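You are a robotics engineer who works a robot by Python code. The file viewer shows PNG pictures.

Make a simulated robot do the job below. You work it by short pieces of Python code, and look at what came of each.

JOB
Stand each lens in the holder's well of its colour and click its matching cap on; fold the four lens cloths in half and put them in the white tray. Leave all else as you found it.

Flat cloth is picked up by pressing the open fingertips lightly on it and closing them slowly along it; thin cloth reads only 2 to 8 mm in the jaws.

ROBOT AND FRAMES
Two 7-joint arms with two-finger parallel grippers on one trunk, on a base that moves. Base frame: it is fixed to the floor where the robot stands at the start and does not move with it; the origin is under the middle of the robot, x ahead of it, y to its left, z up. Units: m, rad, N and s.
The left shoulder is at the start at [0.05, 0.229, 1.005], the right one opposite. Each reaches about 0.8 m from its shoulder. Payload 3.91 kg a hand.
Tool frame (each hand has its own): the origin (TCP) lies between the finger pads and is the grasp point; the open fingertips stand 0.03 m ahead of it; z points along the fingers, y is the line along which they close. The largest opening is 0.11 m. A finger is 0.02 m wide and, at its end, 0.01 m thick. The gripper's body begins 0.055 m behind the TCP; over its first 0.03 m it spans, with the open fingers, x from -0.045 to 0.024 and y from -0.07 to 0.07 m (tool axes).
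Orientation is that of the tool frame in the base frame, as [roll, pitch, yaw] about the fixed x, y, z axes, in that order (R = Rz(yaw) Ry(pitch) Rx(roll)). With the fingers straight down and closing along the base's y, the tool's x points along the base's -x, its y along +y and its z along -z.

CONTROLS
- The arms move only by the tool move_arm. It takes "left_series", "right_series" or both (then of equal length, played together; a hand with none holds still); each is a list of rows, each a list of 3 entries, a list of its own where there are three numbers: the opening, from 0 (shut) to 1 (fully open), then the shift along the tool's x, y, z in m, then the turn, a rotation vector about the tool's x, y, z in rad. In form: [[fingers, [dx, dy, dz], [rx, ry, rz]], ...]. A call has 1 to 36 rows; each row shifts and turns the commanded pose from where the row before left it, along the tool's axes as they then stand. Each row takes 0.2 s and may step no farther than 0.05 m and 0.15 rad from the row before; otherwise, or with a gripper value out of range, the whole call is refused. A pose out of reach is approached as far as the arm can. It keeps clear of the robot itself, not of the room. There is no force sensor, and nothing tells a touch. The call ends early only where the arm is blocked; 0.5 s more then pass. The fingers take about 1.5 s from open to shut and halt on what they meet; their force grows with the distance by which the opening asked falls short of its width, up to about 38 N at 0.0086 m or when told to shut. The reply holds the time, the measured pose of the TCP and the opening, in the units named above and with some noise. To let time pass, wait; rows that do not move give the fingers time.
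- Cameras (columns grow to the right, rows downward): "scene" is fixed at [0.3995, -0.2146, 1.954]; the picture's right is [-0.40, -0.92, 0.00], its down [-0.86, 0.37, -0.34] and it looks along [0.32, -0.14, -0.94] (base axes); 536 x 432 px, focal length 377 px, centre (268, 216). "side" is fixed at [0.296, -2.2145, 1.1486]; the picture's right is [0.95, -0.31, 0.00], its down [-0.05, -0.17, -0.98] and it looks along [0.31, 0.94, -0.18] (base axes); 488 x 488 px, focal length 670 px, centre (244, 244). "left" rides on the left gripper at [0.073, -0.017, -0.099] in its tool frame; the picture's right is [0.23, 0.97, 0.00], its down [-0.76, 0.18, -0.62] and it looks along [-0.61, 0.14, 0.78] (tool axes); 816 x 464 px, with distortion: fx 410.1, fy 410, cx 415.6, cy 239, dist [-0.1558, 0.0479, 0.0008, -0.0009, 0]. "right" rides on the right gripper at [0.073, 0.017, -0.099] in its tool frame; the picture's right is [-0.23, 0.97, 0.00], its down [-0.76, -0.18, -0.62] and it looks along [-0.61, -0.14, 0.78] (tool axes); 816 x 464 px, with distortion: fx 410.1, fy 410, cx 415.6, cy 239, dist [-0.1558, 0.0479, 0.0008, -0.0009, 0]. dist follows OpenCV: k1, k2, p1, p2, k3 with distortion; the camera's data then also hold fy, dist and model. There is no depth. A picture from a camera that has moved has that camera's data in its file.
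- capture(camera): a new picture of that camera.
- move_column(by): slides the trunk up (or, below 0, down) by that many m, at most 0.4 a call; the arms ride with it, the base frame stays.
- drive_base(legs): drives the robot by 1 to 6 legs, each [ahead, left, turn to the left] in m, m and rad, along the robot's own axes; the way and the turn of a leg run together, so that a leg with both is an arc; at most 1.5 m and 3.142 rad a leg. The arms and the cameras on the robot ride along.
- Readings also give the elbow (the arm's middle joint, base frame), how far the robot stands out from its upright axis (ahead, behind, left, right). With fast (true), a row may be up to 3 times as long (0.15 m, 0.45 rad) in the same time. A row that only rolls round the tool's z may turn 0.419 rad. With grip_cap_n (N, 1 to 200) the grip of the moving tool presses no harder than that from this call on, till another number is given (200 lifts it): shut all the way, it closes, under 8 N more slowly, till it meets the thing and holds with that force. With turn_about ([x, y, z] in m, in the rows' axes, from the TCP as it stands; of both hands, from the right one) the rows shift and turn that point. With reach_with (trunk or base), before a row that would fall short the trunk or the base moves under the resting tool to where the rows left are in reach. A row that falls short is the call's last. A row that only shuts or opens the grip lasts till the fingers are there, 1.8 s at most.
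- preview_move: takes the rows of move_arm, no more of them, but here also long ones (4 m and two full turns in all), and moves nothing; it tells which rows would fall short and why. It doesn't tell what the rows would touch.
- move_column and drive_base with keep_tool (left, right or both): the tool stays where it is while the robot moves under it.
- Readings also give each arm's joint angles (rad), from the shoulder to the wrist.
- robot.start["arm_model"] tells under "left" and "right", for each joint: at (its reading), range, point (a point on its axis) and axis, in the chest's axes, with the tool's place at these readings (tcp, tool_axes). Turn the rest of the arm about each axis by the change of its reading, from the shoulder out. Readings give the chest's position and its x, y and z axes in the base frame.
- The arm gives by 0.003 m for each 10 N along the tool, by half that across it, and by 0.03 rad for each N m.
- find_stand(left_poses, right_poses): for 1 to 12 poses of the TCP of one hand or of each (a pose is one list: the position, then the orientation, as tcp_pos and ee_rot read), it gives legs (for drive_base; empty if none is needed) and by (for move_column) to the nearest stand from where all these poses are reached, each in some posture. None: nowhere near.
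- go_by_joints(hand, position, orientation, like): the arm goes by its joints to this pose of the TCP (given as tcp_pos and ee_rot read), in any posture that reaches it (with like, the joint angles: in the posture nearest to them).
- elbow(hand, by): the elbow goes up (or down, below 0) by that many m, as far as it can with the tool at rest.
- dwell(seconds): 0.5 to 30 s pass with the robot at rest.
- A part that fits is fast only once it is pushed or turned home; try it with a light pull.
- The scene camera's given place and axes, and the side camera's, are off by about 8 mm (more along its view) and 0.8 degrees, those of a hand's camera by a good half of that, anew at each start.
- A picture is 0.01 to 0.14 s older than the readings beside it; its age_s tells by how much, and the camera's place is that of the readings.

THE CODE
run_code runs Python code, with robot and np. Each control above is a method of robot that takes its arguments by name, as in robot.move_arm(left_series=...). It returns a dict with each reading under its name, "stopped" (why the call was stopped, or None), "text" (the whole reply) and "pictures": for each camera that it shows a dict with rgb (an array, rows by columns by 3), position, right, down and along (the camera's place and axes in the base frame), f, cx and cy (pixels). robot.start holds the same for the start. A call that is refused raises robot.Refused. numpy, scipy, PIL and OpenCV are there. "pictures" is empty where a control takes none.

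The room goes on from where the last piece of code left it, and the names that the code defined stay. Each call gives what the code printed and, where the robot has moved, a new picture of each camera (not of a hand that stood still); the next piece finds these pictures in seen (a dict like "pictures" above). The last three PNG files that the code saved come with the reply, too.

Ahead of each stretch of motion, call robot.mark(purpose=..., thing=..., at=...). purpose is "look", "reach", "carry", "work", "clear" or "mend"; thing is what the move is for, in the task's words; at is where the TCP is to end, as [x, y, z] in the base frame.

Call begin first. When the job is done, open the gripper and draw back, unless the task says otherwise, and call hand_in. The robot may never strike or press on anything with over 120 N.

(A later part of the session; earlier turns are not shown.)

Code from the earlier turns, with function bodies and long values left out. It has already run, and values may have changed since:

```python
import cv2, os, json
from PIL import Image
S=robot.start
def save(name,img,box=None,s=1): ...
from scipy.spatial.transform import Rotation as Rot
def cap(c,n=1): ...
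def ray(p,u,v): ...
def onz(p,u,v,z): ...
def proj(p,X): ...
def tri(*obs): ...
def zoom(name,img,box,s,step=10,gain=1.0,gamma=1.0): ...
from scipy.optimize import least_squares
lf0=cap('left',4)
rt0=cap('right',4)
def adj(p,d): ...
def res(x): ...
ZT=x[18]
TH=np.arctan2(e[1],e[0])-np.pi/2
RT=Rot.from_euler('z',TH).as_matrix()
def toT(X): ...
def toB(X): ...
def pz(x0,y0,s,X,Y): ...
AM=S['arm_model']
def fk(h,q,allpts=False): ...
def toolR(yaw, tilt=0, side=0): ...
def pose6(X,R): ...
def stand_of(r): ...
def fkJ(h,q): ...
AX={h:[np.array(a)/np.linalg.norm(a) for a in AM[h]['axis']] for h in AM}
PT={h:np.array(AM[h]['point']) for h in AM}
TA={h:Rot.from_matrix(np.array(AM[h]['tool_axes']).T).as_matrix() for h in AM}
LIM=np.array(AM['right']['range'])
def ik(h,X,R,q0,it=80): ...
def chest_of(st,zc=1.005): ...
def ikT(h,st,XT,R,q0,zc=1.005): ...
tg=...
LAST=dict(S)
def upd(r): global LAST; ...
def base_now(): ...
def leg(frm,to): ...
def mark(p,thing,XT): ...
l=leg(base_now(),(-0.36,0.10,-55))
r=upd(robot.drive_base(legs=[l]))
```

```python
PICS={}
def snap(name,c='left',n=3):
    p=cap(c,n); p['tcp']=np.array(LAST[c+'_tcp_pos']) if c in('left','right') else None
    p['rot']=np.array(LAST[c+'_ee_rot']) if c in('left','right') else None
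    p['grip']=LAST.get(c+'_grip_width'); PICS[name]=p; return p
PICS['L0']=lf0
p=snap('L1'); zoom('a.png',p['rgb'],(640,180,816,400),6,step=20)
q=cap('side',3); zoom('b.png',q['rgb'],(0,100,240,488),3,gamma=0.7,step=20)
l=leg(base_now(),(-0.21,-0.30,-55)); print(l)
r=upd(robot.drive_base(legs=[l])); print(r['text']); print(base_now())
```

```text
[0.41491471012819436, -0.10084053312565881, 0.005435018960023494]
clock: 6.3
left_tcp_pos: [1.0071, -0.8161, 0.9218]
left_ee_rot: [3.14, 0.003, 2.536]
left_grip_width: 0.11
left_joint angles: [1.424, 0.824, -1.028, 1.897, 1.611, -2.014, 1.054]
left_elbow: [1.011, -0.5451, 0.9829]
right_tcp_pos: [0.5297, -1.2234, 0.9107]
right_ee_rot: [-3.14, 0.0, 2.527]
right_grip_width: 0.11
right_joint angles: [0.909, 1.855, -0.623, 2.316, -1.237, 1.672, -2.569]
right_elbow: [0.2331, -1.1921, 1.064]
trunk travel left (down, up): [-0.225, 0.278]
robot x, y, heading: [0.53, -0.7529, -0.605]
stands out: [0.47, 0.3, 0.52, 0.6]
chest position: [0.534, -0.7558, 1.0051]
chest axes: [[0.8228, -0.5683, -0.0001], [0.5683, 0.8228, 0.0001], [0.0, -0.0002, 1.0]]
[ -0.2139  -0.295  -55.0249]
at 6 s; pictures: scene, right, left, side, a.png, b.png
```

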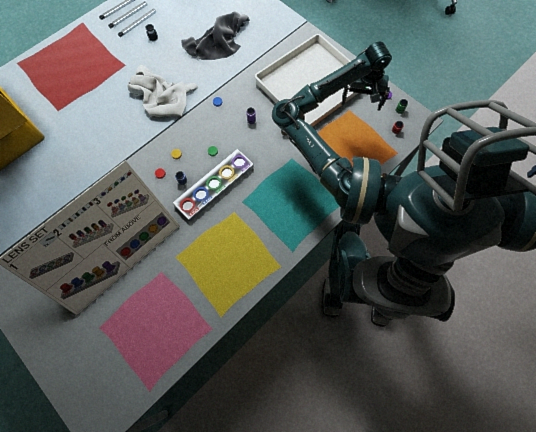

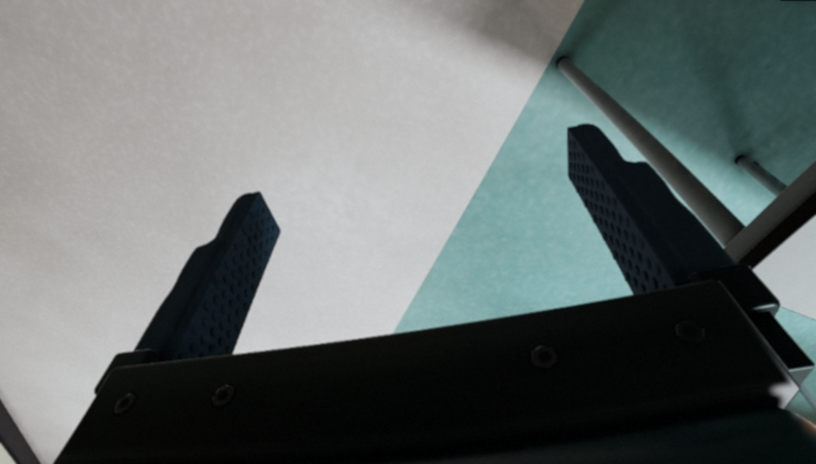

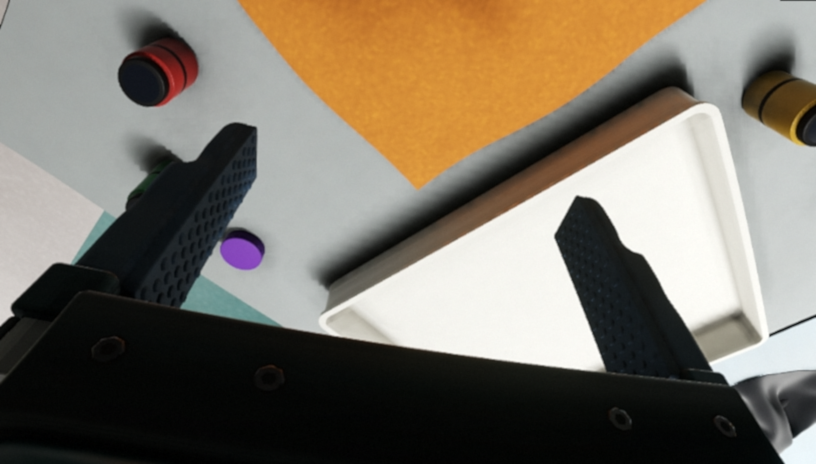

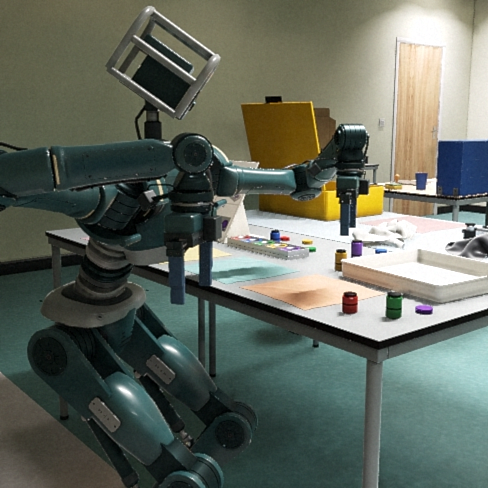

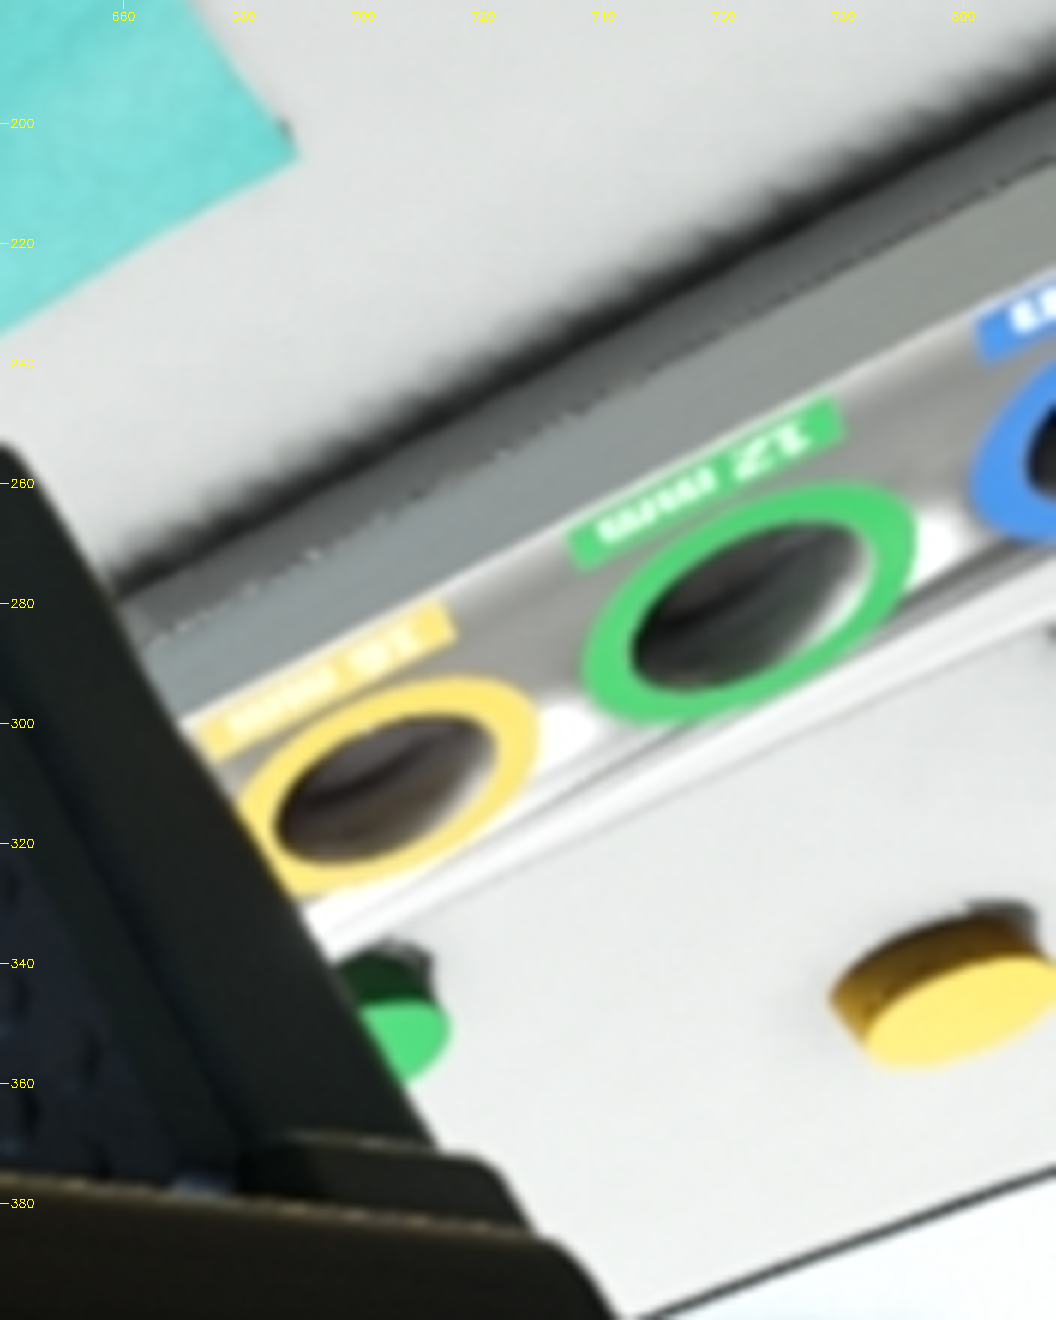

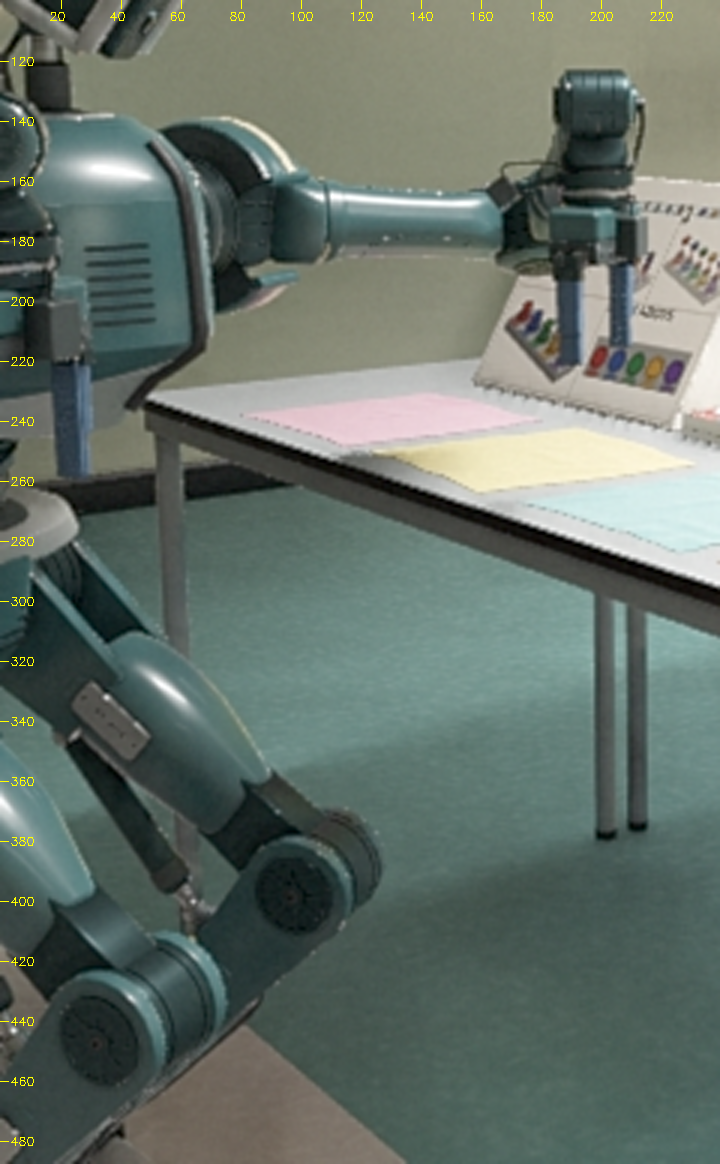

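```python
p=snap('L2',n=5)
def toolpose(p): return np.array(p['tcp']),Rot.from_euler('xyz',p['rot']).as_matrix()
def camtool(p):
    X,R=toolpose(p); q={k:p[k] for k in('f','fy','cx','cy','dist')}
    q['position']=R.T@(p['position']-X)
    for k in('right','down','along'): q[k]=R.T@p[k]
    return q
lf0['tcp']=np.array(S['left_tcp_pos']); lf0['rot']=np.array(S['left_ee_rot'])
rt0['tcp']=np.array(S['right_tcp_pos']); rt0['rot']=np.array(S['right_ee_rot'])
for k in('L0','L1','L2'):
    c=camtool(PICS[k]); print(k,c['position'],c['right'],c['down'],c['along'])
c=camtool(rt0); print('R',c['position'],c['right'],c['down'],c['along'])
for i in range(3):
    q=cap('left',1); print(q['position'],q['along'])
c=camtool(p)
for y in(-0.055,0.055):
    for x in(0.01,-0.01): print(x,y,proj(c,[x,y,0.03]),proj(c,[x,y,-0.03]))
zoom('a.png',p['rgb'],(110,100,290,320),6,gamma=0.55)
zoom('b.png',p['rgb'],(530,180,720,390),6,gamma=0.55)
zoom('c.png',p['rgb'],(100,10,220,120),9,gamma=0.7)
```

```text
L0 [ 0.0734 -0.0167 -0.0986] [0.2258 0.9741 0.0014] [-0.7617  0.1775 -0.6231] [-0.6072  0.1397  0.7821]
L1 [ 0.0735 -0.0167 -0.0986] [0.2267 0.9739 0.0023] [-0.7609  0.1786 -0.6238] [-0.6081  0.1396  0.7816]
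L2 [ 0.0735 -0.017  -0.0986] [0.2276 0.9738 0.0016] [-0.7606  0.1788 -0.6241] [-0.608   0.1409  0.7814]
R [ 0.0725  0.0175 -0.0971] [-0.2267  0.9741  0.0022] [-0.7618 -0.1758 -0.6236] [-0.607  -0.143   0.7817]
[ 0.9367 -0.7882  1.0202] [ 0.5827 -0.2306 -0.7793]
[ 0.9367 -0.7882  1.0202] [ 0.5827 -0.2306 -0.7793]
[ 0.9367 -0.7882  1.0202] [ 0.5827 -0.2306 -0.7793]
0.01 -0.055 [263.5417 124.0305] [184.5387 232.946 ]
-0.01 -0.055 [262.5715 174.3776] [194.571  293.7722]
0.01 0.055 [565.3088 187.7065] [628.4119 308.9658]
-0.01 0.055 [543.8193 229.1843] [591.3442 354.1439]
at 6 s; pictures: a.png, b.png, c.png
```

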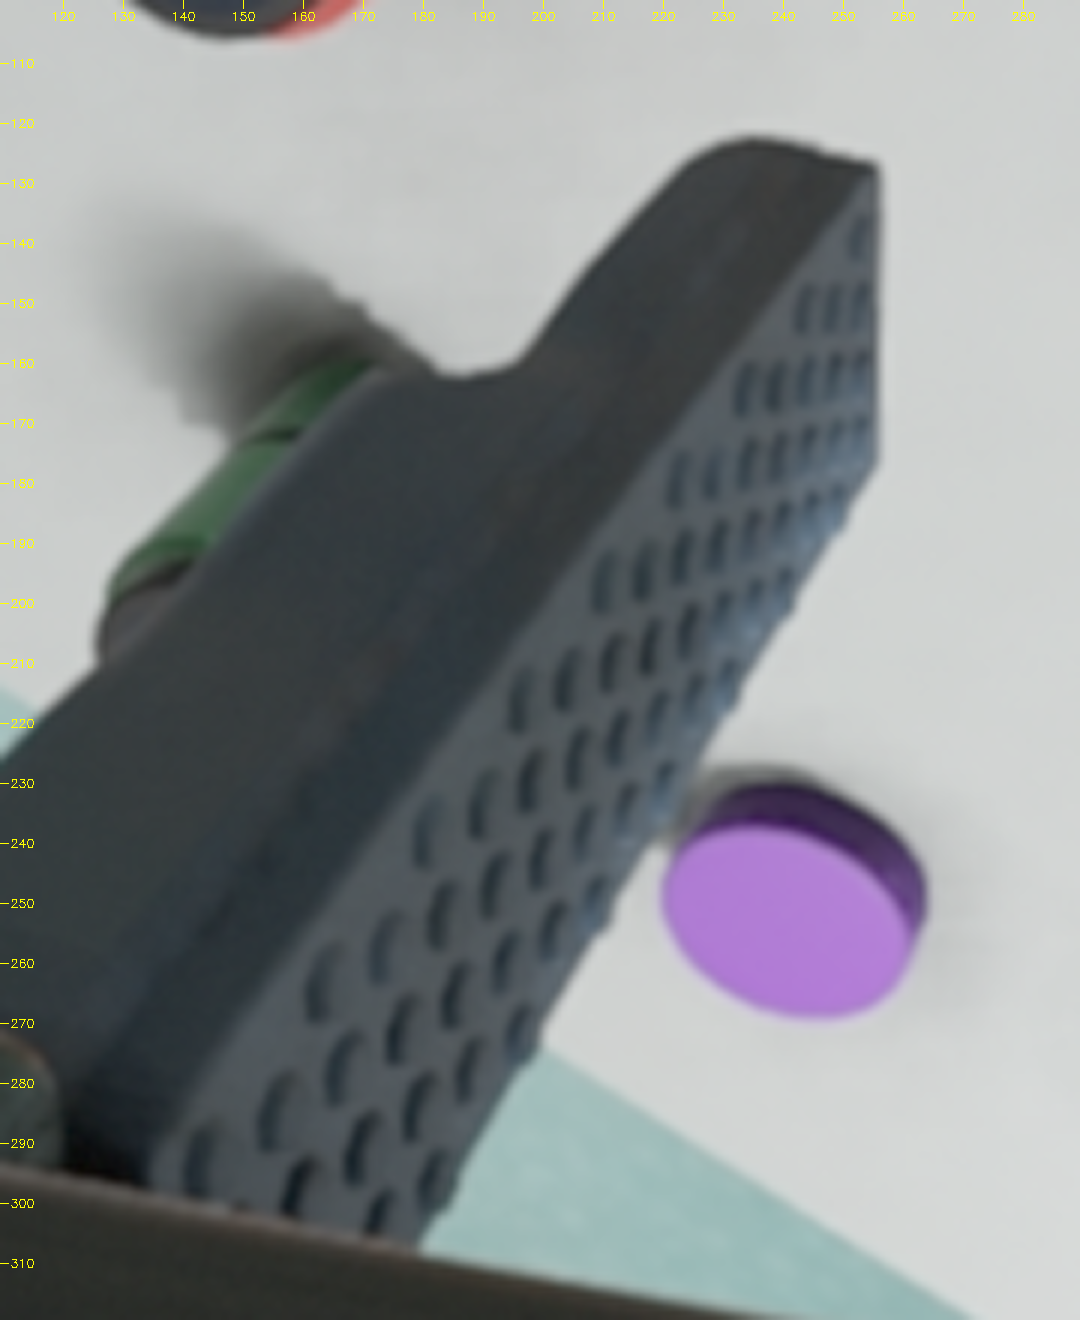

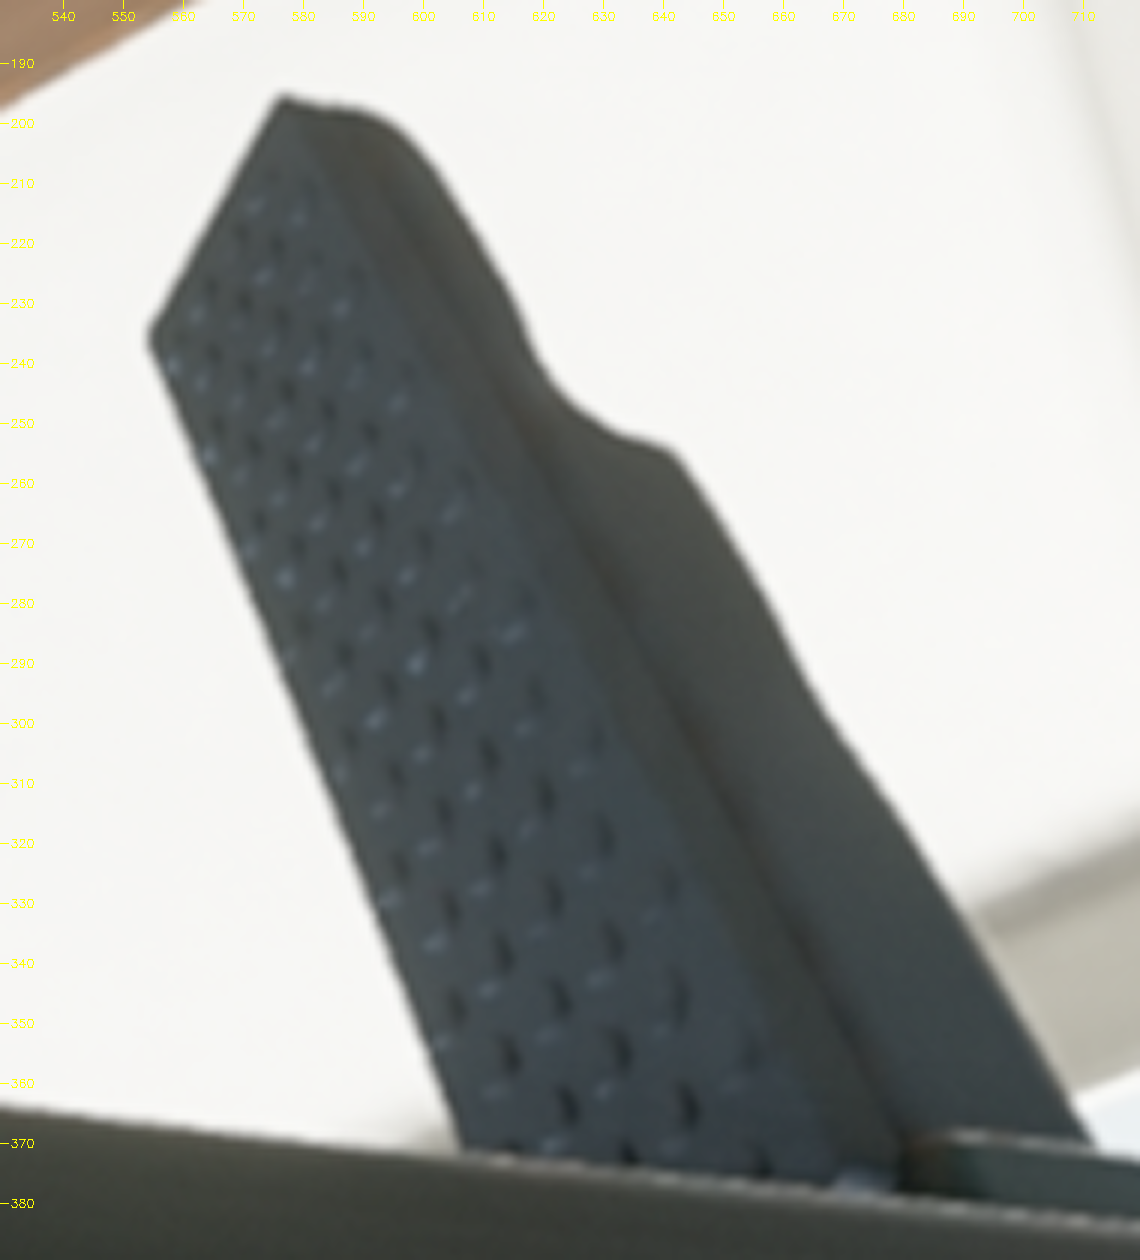

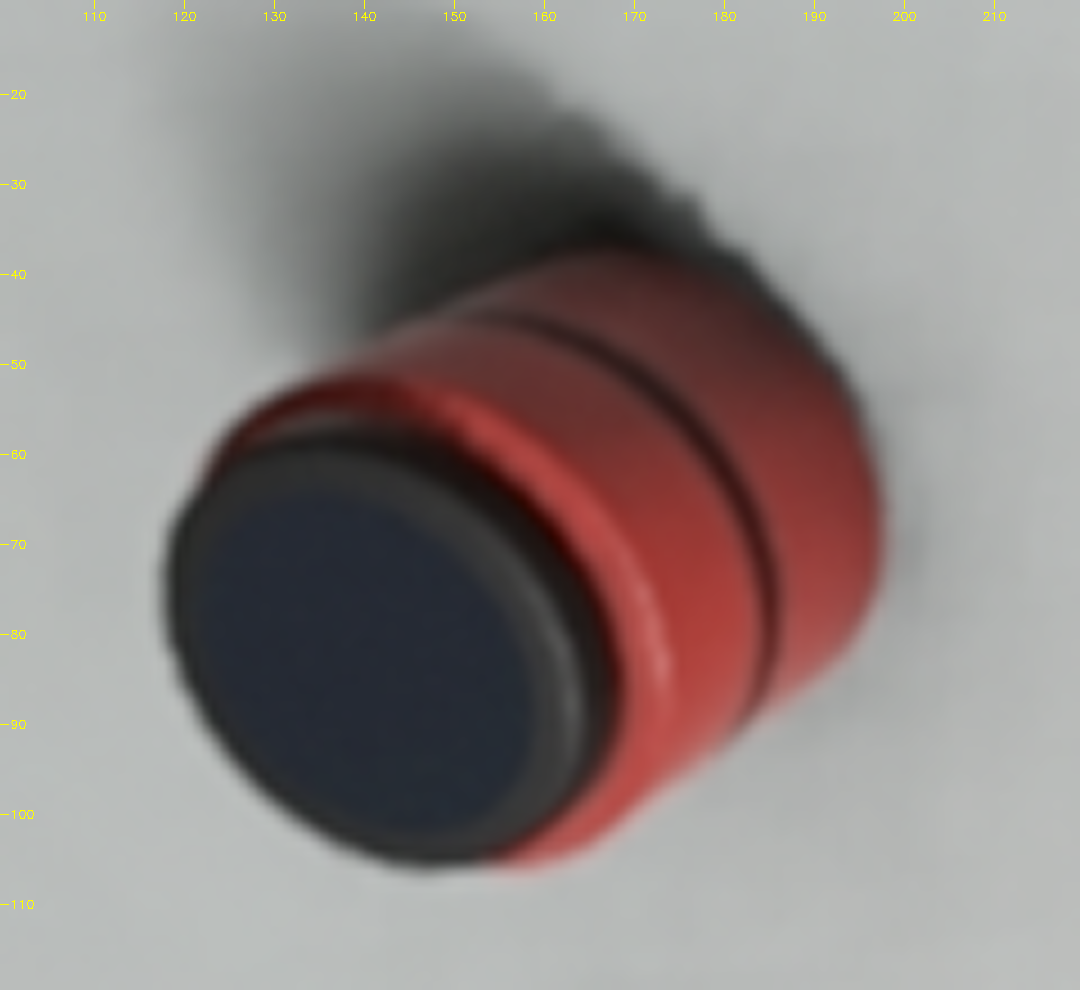

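```python
from scipy.ndimage import map_coordinates, gaussian_filter
from scipy.spatial.transform import Slerp
def orth(p):
    M=np.array([p['right'],p['down'],p['along']]).T; return Rot.from_matrix(M).as_matrix()
cs=[camtool(PICS[k]) for k in('L0','L1','L2')]
MN={'left':(np.mean([c['position'] for c in cs],0),Rot.from_matrix([orth(c) for c in cs]).mean().as_matrix())}
c=camtool(rt0); MN['right']=(c['position'],orth(c))
HE={'left':np.zeros(6),'right':np.zeros(6)}
def tool_of(p,h='left'):
    R=orth(p)@MN[h][1].T; return np.array(p['position'])-R@MN[h][0],R
def camT(h='left',he=None):
    he=HE[h] if he is None else he
    Rc=Rot.from_rotvec(he[3:]).as_matrix()@MN[h][1]
    return dict(f=410.1,fy=410.,cx=415.6,cy=239.,dist=np.array([-0.1558,0.0479,0.0008,-0.0009,0]),position=MN[h][0]+he[:3],right=Rc[:,0],down=Rc[:,1],along=Rc[:,2])
def camW(p,h='left',he=None):
    # calibrated camera in the TABLE frame
    X,R=tool_of(p,h); c=camT(h,he); c['position']=toT(X+R@c['position'])
    for k in('right','down','along'): c[k]=RT.T@R@c[k]
    c['rgb']=p['rgb']; return c
def fixT(p):
    c=dict(p); c['position']=toT(p['position'])
    for k in('right','down','along'): c[k]=RT.T@np.array(p[k])
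    return c
def circ(C,r,ang,Rm=None):
    P=np.stack([r*np.cos(ang),r*np.sin(ang),0*ang],1)
    if Rm is not None: P=P@Rm.T
    return np.array(C)+P
def edges(c,C,r,ang=None,w=4,Rm=None,sign=0,chan=None,mode='step',minmag=3):
    ang=np.linspace(0,2*np.pi,72,endpoint=False) if ang is None else np.asarray(ang)
    uv=proj(c,circ(C,r,ang,Rm)); t=proj(c,circ(C,r,ang+0.01,Rm))-uv; n=np.stack([t[:,1],-t[:,0]],1); n/=np.linalg.norm(n,axis=1)[:,None]
    o=proj(c,circ(C,r*1.05,ang,Rm))-uv; n*=np.sign((o*n).sum(1))[:,None]
    img=np.sqrt(np.clip(c['rgb'],0,255)/255)*255
    if chan is not None: img=(img@np.array(chan,float))[...,None]
    s=np.arange(-w-1,w+1.01,0.25); out=[]
    for i in range(len(ang)):
        tt=np.array([-n[i,1],n[i,0]]); pr=0
        if not(3<uv[i,0]<img.shape[1]-4 and 3<uv[i,1]<img.shape[0]-4): continue
        for dt in(-1,0,1):
            xy=uv[i]+s[:,None]*n[i]+dt*tt
            pr=pr+np.stack([map_coordinates(img[...,k],[xy[:,1],xy[:,0]],order=1,mode='nearest') for k in range(img.shape[2])],1)/3
        pr=gaussian_filter(pr,(2.5,0))
        if mode=='step':
            g=np.gradient(pr,0.25,axis=0); m=np.linalg.norm(g,axis=1) if sign==0 else sign*g.mean(1)
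        else:
            m=np.gradient(np.gradient(pr,0.25,axis=0),0.25,axis=0).mean(1)
        j=4+np.argmax(m[4:-4])
        if j in(4,len(s)-5) or m[j]<minmag: continue
        d=0.5*(m[j-1]-m[j+1])/(m[j-1]-2*m[j]+m[j+1]-1e-9)
        out.append(uv[i]+(s[j]+0.25*d)*n[i])
    return np.array(out).reshape(-1,2)
def rays(c,uv):
    K=np.array([[c['f'],0,c['cx']],[0,c.get('fy',c['f']),c['cy']],[0,0,1.]])
    xy=cv2.undistortPointsIter(np.asarray(uv,float).reshape(-1,1,2),K,np.array(c.get('dist',np.zeros(5)),float),None,None,(3,60,1e-9))[:,0]
    return np.array(c['along'])+xy[:,:1]*c['right']+xy[:,1:]*c['down']
def plane_pts(c,uv,z):
    d=rays(c,uv); return c['position']+d*((z-c['position'][2])/d[:,2])[:,None]
def fitc(c,uv,z,r=None):
    P=plane_pts(c,uv,z)[:,:2]
    A=np.c_[2*P,np.ones(len(P))]; s=np.linalg.lstsq(A,(P**2).sum(1),rcond=None)[0]; x0=np.r_[s[:2],np.sqrt(s[2]+s[0]**2+s[1]**2)]
    f=lambda x:(np.linalg.norm(P-x[:2],axis=1)-(x[2] if r is None else r))*1000
    so=least_squares(f,x0,loss='cauchy',f_scale=0.15); x=so.x
    return np.r_[x[:2],z],(x[2] if r is None else r),float(np.median(np.abs(f(x))))
def findc(c,C,r,ang=None,ws=(6,3,2),fixr=False,**kw):
    C=np.array(C,float)
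    for w in ws:
        uv=edges(c,C,r,ang,w,**kw); C,r,e=fitc(c,uv,C[2],r if fixr else None)
    return C,r,e,uv
def overlay(name,c,curves=(),pts=(),box=None,s=None,gamma=0.7,pad=25):
    uvs=[np.atleast_2d(proj(c,P)) for P in curves]
    if box is None:
        a=np.vstack(uvs+[np.atleast_2d(q) for q in pts]); H,Wd=c['rgb'].shape[:2]
        box=(max(0,int(a[:,0].min())-pad),max(0,int(a[:,1].min())-pad),min(Wd,int(a[:,0].max())+pad),min(H,int(a[:,1].max())+pad))
    s=s or min(8,max(1,int(1000/max(box[2]-box[0],box[3]-box[1]))))
    zoom(name,c['rgb'],box,s,step=20 if s>2 else 50,gamma=gamma); im=np.array(Image.open(name))
    for uv in uvs:
        for q in (uv-box[:2]+.5)*s-.5: cv2.circle(im,(int(round(q[0])),int(round(q[1]))),1,(0,255,255),-1)
    for uv in pts:
        for q in (np.atleast_2d(uv)-box[:2]+.5)*s-.5: cv2.circle(im,(int(round(q[0])),int(round(q[1]))),2,(255,0,255),-1)
    Image.fromarray(im).save(name)
FULL=np.linspace(0,2*np.pi,72,endpoint=False)
c=camW(PICS['L2'])
top=np.array([pz(100,10,9,*q) for q in [(165,590),(215,475),(330,445),(480,500),(560,600),(585,720),(540,830),(430,868),(280,810),(190,700)]])
bot=np.array([pz(100,10,9,*q) for q in [(600,248),(700,262),(790,330),(860,425),(885,520),(865,630)]])
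lin=np.array([pz(100,10,9,*q) for q in [(500,317),(600,350),(690,430),(750,520),(772,620),(757,710)]])
for z in(0.042,0.044,0.046): print('top',fitc(c,top,ZT+z))
for z in(0.0,0.002): print('bot',fitc(c,bot,ZT+z))
for z in(0.016,0.018,0.02): print('line',fitc(c,lin,ZT+z))
cp=np.array([pz(110,100,6,*q) for q in [(662,890),(690,842),(760,825),(850,855),(905,920),(895,985),(820,1020),(720,985)]])
C,r,e=fitc(c,cp,ZT+0.011); C,r,e,uv=findc(c,C,r,ws=(3,2)); print('cap',C,r,e)
# fingertip fit
FT={'left':[(0.11,[(256.3,126.3),(256.0,176.8),(576.3,194.8),(554.0,235.8)])]}
def ftres(x,h='left'):
    ct=camT(h,x[:6]); r=list(x[:3]/0.003)+list(x[3:6]/0.005)+[x[6]/0.002]
    for g,uv in FT[h]:
        y=g/2+x[6]; r+=list(((proj(ct,[[.01,-y,.03],[-.01,-y,.03],[.01,y,.03],[-.01,y,.03]])-uv)/0.5).ravel())
    return np.array(r)
so=least_squares(ftres,np.zeros(7)); print(so.x,so.fun[7:].round(1),np.sqrt(np.diag(np.linalg.inv(so.jac.T@so.jac))))
```

```text
top (array([ 0.0962, -0.6364,  0.7879]), np.float64(0.01438930220290023), 0.0954867970647446)
top (array([ 0.0967, -0.6349,  0.7899]), np.float64(0.014265856299753504), 0.0951483919728281)
top (array([ 0.0972, -0.6335,  0.7919]), np.float64(0.014142397407536728), 0.09478539290267307)
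bot (array([ 0.0957, -0.6374,  0.7459]), np.float64(0.017578911239298313), 0.04335333257698276)
bot (array([ 0.0961, -0.6362,  0.7479]), np.float64(0.01745076853378591), 0.04308823024029226)
line (array([ 0.095 , -0.64  ,  0.7619]), np.float64(0.018051609905187366), 0.05083339844478077)
line (array([ 0.0955, -0.6386,  0.7639]), np.float64(0.017912315603770802), 0.05046556134519556)
line (array([ 0.096 , -0.6373,  0.7659]), np.float64(0.01777301749604897), 0.05009739654801906)
cap [ 0.2228 -0.7361  0.7569] 0.018404460387734828 0.09818120162965668
[ 0.0004 -0.0011  0.0019  0.003   0.0001 -0.003   0.0031] [ 0.2  0.  -0.2  0.3  0.1 -0.3 -0.1 -0.1] [0.0008 0.0008 0.0013 0.0041 0.0047 0.0026 0.0005]
at 6 s; pictures: none, as the robot has not moved
```

```python
HE['left']=so.x[:6].copy()
CMD={}
def meas(h): return toT(LAST[h+'_tcp_pos']),Rot.from_euler('xyz',LAST[h+'_ee_rot']).as_matrix()
def sync(h):
    X,R=meas(h); CMD[h]=[X,R,CMD[h][2] if h in CMD else 1.0]
sync('left'); sync('right')
def plan(h,wps,v=0.04,w=0.13,rad=0.04,acc=0.015,start=None):
    """wps: list of (XT, R or None, grip or None). Returns dense poses, one per row."""
    X,R,g=start or CMD[h]; K=[(np.array(X),R,g)]
    for Xn,Rn,gn in wps: K.append((np.array(Xn,float),K[-1][1] if Rn is None else Rn,K[-1][2] if gn is None else gn))
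    # dense polyline in key-index parameter, corners rounded
    n=len(K); L=[np.linalg.norm(K[i+1][0]-K[i][0]) for i in range(n-1)]
    us=np.linspace(0,n-1,200*(n-1)+1); Ps=np.stack([np.interp(us,range(n),[k[0][j] for k in K]) for j in range(3)],1)
    for i in range(1,n-1):
        d=min(rad,0.5*L[i-1],0.5*L[i])
        if d<1e-4: continue
        u0,u1=i-d/L[i-1],i+d/L[i]; A=K[i][0]+(K[i-1][0]-K[i][0])*d/L[i-1]; B=K[i][0]+(K[i+1][0]-K[i][0])*d/L[i]
        m=(us>=u0)&(us<=u1); t=np.interp(us[m],[u0,i,u1],[0,.5,1])[:,None]
        Ps[m]=(1-t)**2*A+2*t*(1-t)*K[i][0]+t*t*B
    Rs=Slerp(range(n),Rot.from_matrix([k[1] for k in K]))(us); gs=np.interp(us,range(n),[k[2] for k in K])
    ds=np.maximum(np.linalg.norm(np.diff(Ps,axis=0),axis=1),(Rs[:-1].inv()*Rs[1:]).magnitude()*v/w)+1e-9
    s=np.r_[0,np.cumsum(ds)]; tot=s[-1]
    N=1
    while True:
        st=np.minimum(v,np.minimum(acc*(np.arange(N)+1),acc*(N-np.arange(N))*0.8))
        if st.sum()>=tot: break
        N+=1
    sk=np.cumsum(st)*tot/st.sum(); uk=np.interp(sk,s,us); uk[-1]=n-1
    Rk=Slerp(us,Rs)(np.clip(uk,0,n-1))
    return [(np.array([np.interp(u,us,Ps[:,j]) for j in range(3)]),Rk[i].as_matrix(),float(np.interp(u,us,gs))) for i,u in enumerate(uk)]
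def rows_of(h,poses):
    X,R,g=CMD[h]; rows=[]
    for Xn,Rn,gn in poses:
        rows.append([float(np.clip(gn,0,1)),[float(a) for a in R.T@RT@(Xn-X)],[float(a) for a in Rot.from_matrix(R.T@Rn).as_rotvec()]]); X,R=Xn,Rn
    return rows
def report(h):
    X,R=meas(h); print(h,'at',X,'err mm',((X-CMD[h][0])*1000).round(1),'rot',Rot.from_matrix(RT.T@R@CMD[h][1].T@RT).as_rotvec().round(3),'grip',LAST[h+'_grip_width'],'q',np.round(LAST[h+'_joint angles'],2),'chest z',LAST['chest position'][2],'t',LAST['clock'])
def run(left=None,right=None,**kw):
    P={h:list(p) for h,p in(('left',left),('right',right)) if p}
    N=max(len(p) for p in P.values())
    for h in P: P[h]+= [P[h][-1]]*(N-len(P[h]))
    for i in range(0,N,36):
        r=upd(robot.move_arm(**{h+'_series':rows_of(h,P[h][i:i+36]) for h in P},**kw))
        for h in P: CMD[h]=list(P[h][i:i+36][-1])
        if r['stopped']: print('STOPPED',r['stopped']); break
    for h in P: report(h)
    return r
def preview(left=None,right=None):
    P={h:list(p) for h,p in(('left',left),('right',right)) if p}; N=max(len(p) for p in P.values())
    for h in P: P[h]+= [P[h][-1]]*(N-len(P[h]))
    print(N,'rows;',robot.preview_move(**{h+'_series':rows_of(h,P[h][:36]) for h in P})['text'])
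def hold(h,g=None,n=1):
    X,R,g0=CMD[h]; return [(X,R,g0 if g is None else g)]*n
G=lambda w:w/0.11
tgt=np.array([0.096,-0.636,ZT+0.115])
ps=plan('left',[(tgt+[0.02,0.02,0.045],toolR(-48),G(0.075)),(tgt,toolR(-45),G(0.066))])
preview(ps)
mark('reach','red lens',[0.096,-0.636,ZT+0.055])
r=run(ps); print(r['text'])
p=snap('red_pre',n=4)
```

```text
7 rows; every row is in reach
left at [ 0.0962 -0.6369  0.8604] err mm [ 0.2 -0.9 -0.5] rot [0.002 0.001 0.002] grip 0.0662 q [ 1.59  0.41 -1.45  1.67  1.6  -1.69  1.43] chest z 1.0051 t 8.3
clock: 8.3
left_tcp_pos: [0.9397, -0.9656, 0.8604]
left_ee_rot: [-3.142, -0.002, 2.714]
left_grip_width: 0.0662
left_joint angles: [1.592, 0.414, -1.454, 1.667, 1.604, -1.693, 1.433]
left_elbow: [1.0061, -0.675, 1.013]
right_tcp_pos: [0.5301, -1.2238, 0.9108]
right_ee_rot: [-3.14, 0.0, 2.527]
right_grip_width: 0.11
right_joint angles: [0.916, 1.854, -0.628, 2.316, -1.237, 1.676, -2.567]
right_elbow: [0.2328, -1.192, 1.0631]
left joints allow a turn about the tool's z of: [4.363, -1.571]
trunk travel left (down, up): [-0.225, 0.278]
robot x, y, heading: [0.5303, -0.7533, -0.605]
stands out: [0.5, 0.3, 0.4, 0.6]
chest position: [0.5344, -0.7562, 1.0051]
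chest axes: [[0.8228, -0.5683, -0.0001], [0.5683, 0.8228, 0.0001], [0.0, -0.0001, 1.0]]
at 8 s; pictures: scene, left, side
```

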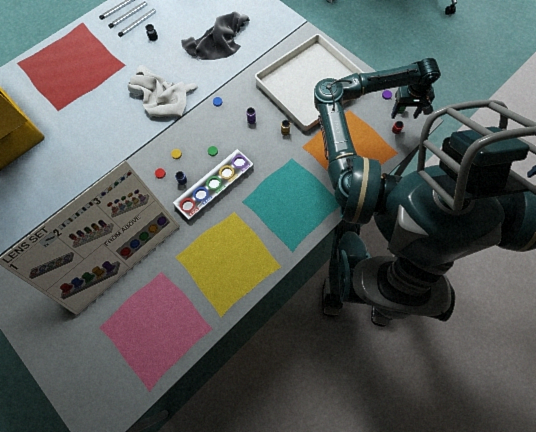

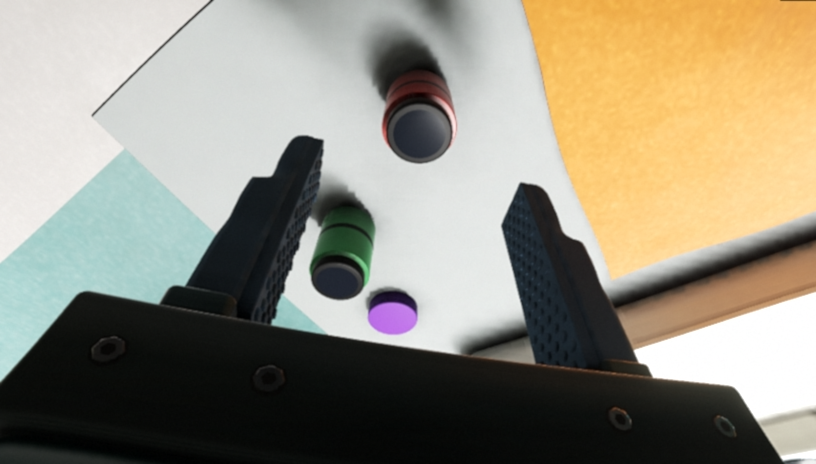

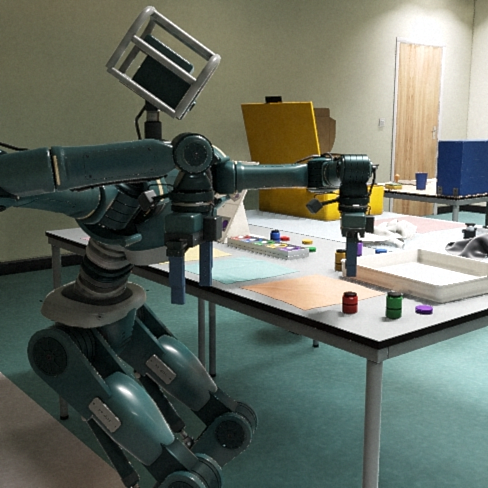

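```python
p=PICS['red_pre']
zoom('a.png',p['rgb'],(370,55,470,175),8,gamma=0.7)
zoom('b.png',p['rgb'],(280,120,430,345),5,gamma=0.6)
zoom('c.png',p['rgb'],(490,170,630,300),7,gamma=0.6)
```

```text
at 8 s; pictures: a.png, b.png, c.png
```

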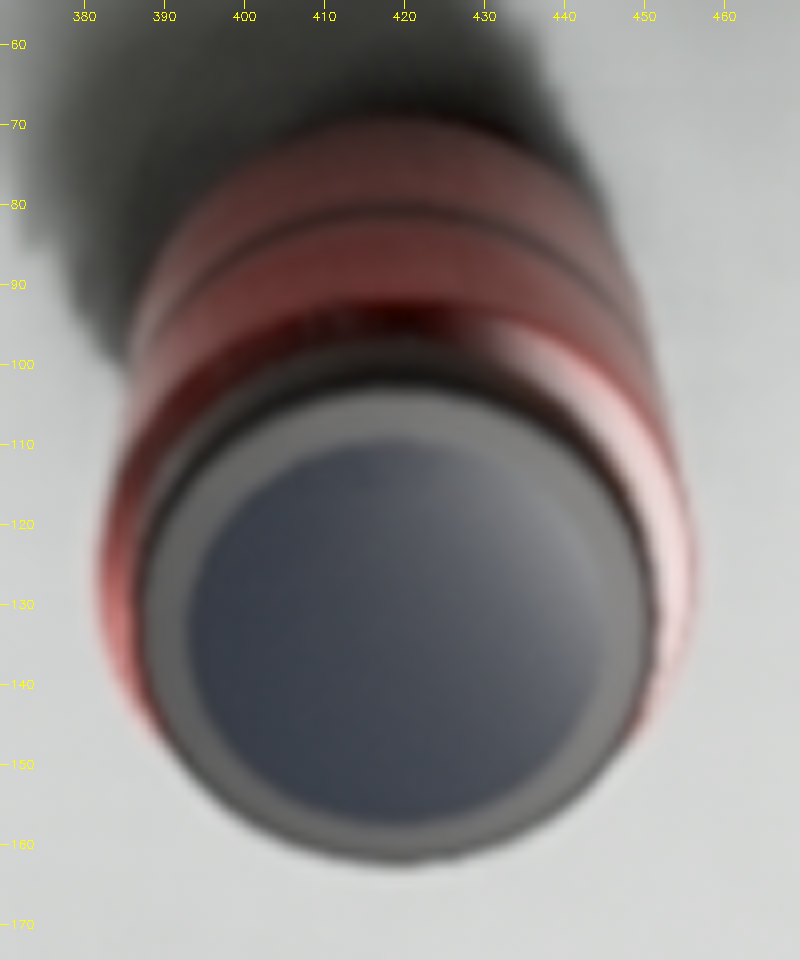

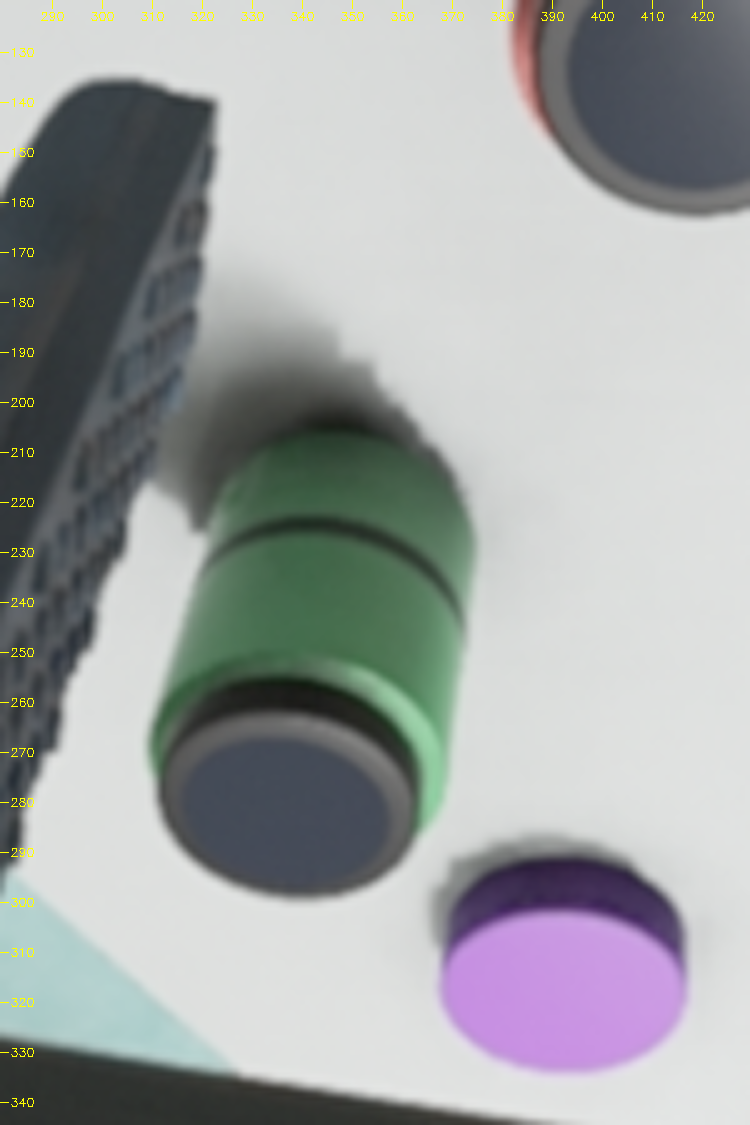

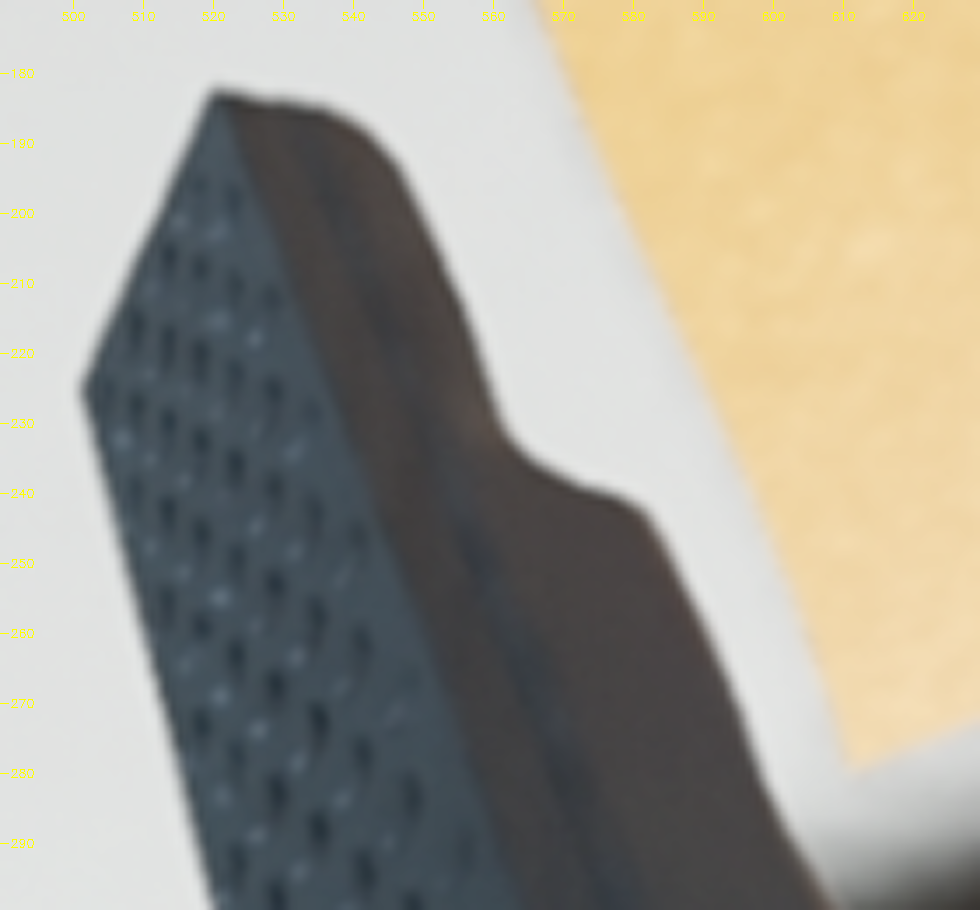

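```python
FT['left']=[(0.11,[(256.3,126.3),(256.0,176.8),(576.3,194.8),(554.0,235.8)]),(0.0662,[(323.1,139.5),(np.nan,np.nan),(520.2,181.8),(501.1,225.2)])]
def ftres(x,h='left'):
    ct=camT(h,x[:6]); r=list(x[:3]/0.003)+list(x[3:6]/0.005)+[x[6]/0.003]
    for g,uv in FT[h]:
        y=g/2+x[6]; r+=list(np.nan_to_num((proj(ct,[[.01,-y,.03],[-.01,-y,.03],[.01,y,.03],[-.01,y,.03]])-uv)/0.5).ravel())
    return np.array(r)
so=least_squares(ftres,np.zeros(7)); print(so.x,so.fun[7:].round(1),np.sqrt(np.diag(np.linalg.inv(so.jac.T@so.jac))))
HE['left']=so.x[:6].copy()
c1=camW(PICS['L2']); c2=camW(PICS['red_pre'])
def multifit(obs,C,r):
    def f(x):
        return np.concatenate([(np.linalg.norm(plane_pts(c,uv,x[2])[:,:2]-x[:2],axis=1)-x[3])*1000 for c,uv in obs])
    so=least_squares(f,np.r_[C,r],loss='cauchy',f_scale=0.15); return so.x,float(np.median(np.abs(so.fun)))
gl2=np.array([pz(370,55,8,*q) for q in [(190,630),(250,495),(395,438),(540,500),(600,640),(540,770),(400,824),(250,770)]])
C,r,e=fitc(c2,gl2,ZT+0.044); C,r,e,uv2=findc(c2,C,r,ws=(2,2)); print('glass2',C,r,e)
gl1=np.array([pz(100,10,9,*q) for q in [(197,600),(240,510),(330,490),(450,540),(520,640),(532,720),(490,810),(410,832),(290,780),(215,680)]])
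C,r,e=fitc(c1,gl1,ZT+0.044); C,r,e,uv1=findc(c1,C,r,ws=(2,2),minmag=0.7); print('glass1',C,r,e)
print('red glass',multifit([(c1,uv1),(c2,uv2)],C,r))
cp2=np.array([pz(280,120,5,*q) for q in [(440,990),(480,930),(560,908),(650,935),(688,995),(650,1050),(565,1074),(475,1050)]])
C,r,e=fitc(c2,cp2,ZT+0.011); C,r,e,u2=findc(c2,C,r,ws=(2,2)); print('cap2',C,r,e)
C,r,e=fitc(c1,cp,ZT+0.011); C,r,e,u1=findc(c1,C,r,ws=(2,2)); print('cap1',C,r,e)
print('cap',multifit([(c1,u1),(c2,u2)],C,r))
print('orange corner',tri((c1,419,189),(c2,*pz(490,170,7,850,775))))
g2=np.array([pz(280,120,5,*q) for q in [(180,800),(210,750),(275,736),(355,765),(390,820),(360,865),(300,878),(215,855)]])
for z in(0.05,0.052): C,r,e=fitc(c2,g2,ZT+z); C,r,e,u=findc(c2,C,r,ws=(2,2)); print('green glass',C,r,e)
b2=np.array([pz(370,55,8,*q) for q in [(135,330),(190,215),(290,135),(400,115),(520,145),(600,215),(640,295)]])
l2=np.array([pz(370,55,8,*q) for q in [(160,330),(230,255),(310,220),(400,207),(500,228),(570,265),(630,330)]])
for z in(0,0.002): print('bot',fitc(c2,b2,ZT+z),fitc(c1,bot,ZT+z))
for z in(0.018,0.02): print('line',fitc(c2,l2,ZT+z),fitc(c1,lin,ZT+z))
```

```text
[-0.0006 -0.0006  0.0048  0.0035 -0.0032 -0.0026  0.0017] [ 0.8 -0.3  0.5  1.8 -0.5 -0.9 -1.6  0.9 -1.3 -1.3  0.   0.   1.6 -0.8  0.3  0.8] [0.0006 0.0007 0.0008 0.0036 0.0046 0.0023 0.0002]
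glass2 [ 0.0956 -0.6361  0.7899] 0.011177233882627468 0.026255972186221485
glass1 [ 0.0975 -0.6347  0.7899] 0.011227839771642649 0.041093871651737626
red glass (array([ 0.0967, -0.6369,  0.7869,  0.0114]), 0.033972744970159514)
cap2 [ 0.2209 -0.7351  0.7569] 0.01817407654709895 0.09207528387545835
cap1 [ 0.2221 -0.7343  0.7569] 0.018198455366442587 0.10785220116409089
cap (array([ 0.2227, -0.7365,  0.7549,  0.0183]), 0.11936830652246183)
orange corner (array([ 0.283 , -0.5831,  0.7436]), [0.0007, 0.0007])
green glass [ 0.1432 -0.7174  0.7959] 0.011373806217324001 0.01927738956242122
green glass [ 0.1418 -0.7159  0.7979] 0.011230260180004208 0.019042910706650214
bot (array([ 0.0962, -0.6367,  0.7459]), np.float64(0.016811099882188704), 0.05253216407195491) (array([ 0.0966, -0.6371,  0.7459]), np.float64(0.017301624772035788), 0.04267145417913461)
bot (array([ 0.0956, -0.6363,  0.7479]), np.float64(0.01664946279894106), 0.05218490984298593) (array([ 0.0971, -0.6359,  0.7479]), np.float64(0.01717325411568237), 0.04240799477467014)
line (array([ 0.0967, -0.6368,  0.7639]), np.float64(0.016843771190345788), 0.04027587045416295) (array([ 0.0965, -0.6381,  0.7639]), np.float64(0.01760941601480748), 0.05213948888322002)
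line (array([ 0.096 , -0.6364,  0.7659]), np.float64(0.01666713089766383), 0.04027238419920809) (array([ 0.097 , -0.6368,  0.7659]), np.float64(0.017469815916332888), 0.05174276552504832)
at 8 s; pictures: none, as the robot has not moved
```

```python
ZT=0.745
def toolT(p,h='left'):
    X,R=tool_of(p,h); return toT(X),R
print(toolT(PICS['red_pre'])[0],CMD['left'][0])
Xg=np.array([0.0961,-0.6362,ZT+0.055])
ps=plan('left',[(Xg,None,G(0.056))],v=0.03)
r=run(ps+[(ps[-1][0],ps[-1][1],0.0)],grip_cap_n=20)
p=snap('red_grip',n=4)
zoom('a.png',p['rgb'],(300,100,560,360),4,gamma=0.6,step=20)
```

```text
[ 0.0963 -0.6368  0.8604] [ 0.096  -0.636   0.8609]
left at [ 0.0964 -0.6368  0.8003] err mm [ 0.3 -0.6  0.3] rot [-0.002 -0.004  0.002] grip 0.0329 q [ 1.49  0.42 -1.51  1.68  1.49 -1.6   1.43] chest z 1.0051 t 11.2
at 11 s; pictures: scene, left, side, a.png
```

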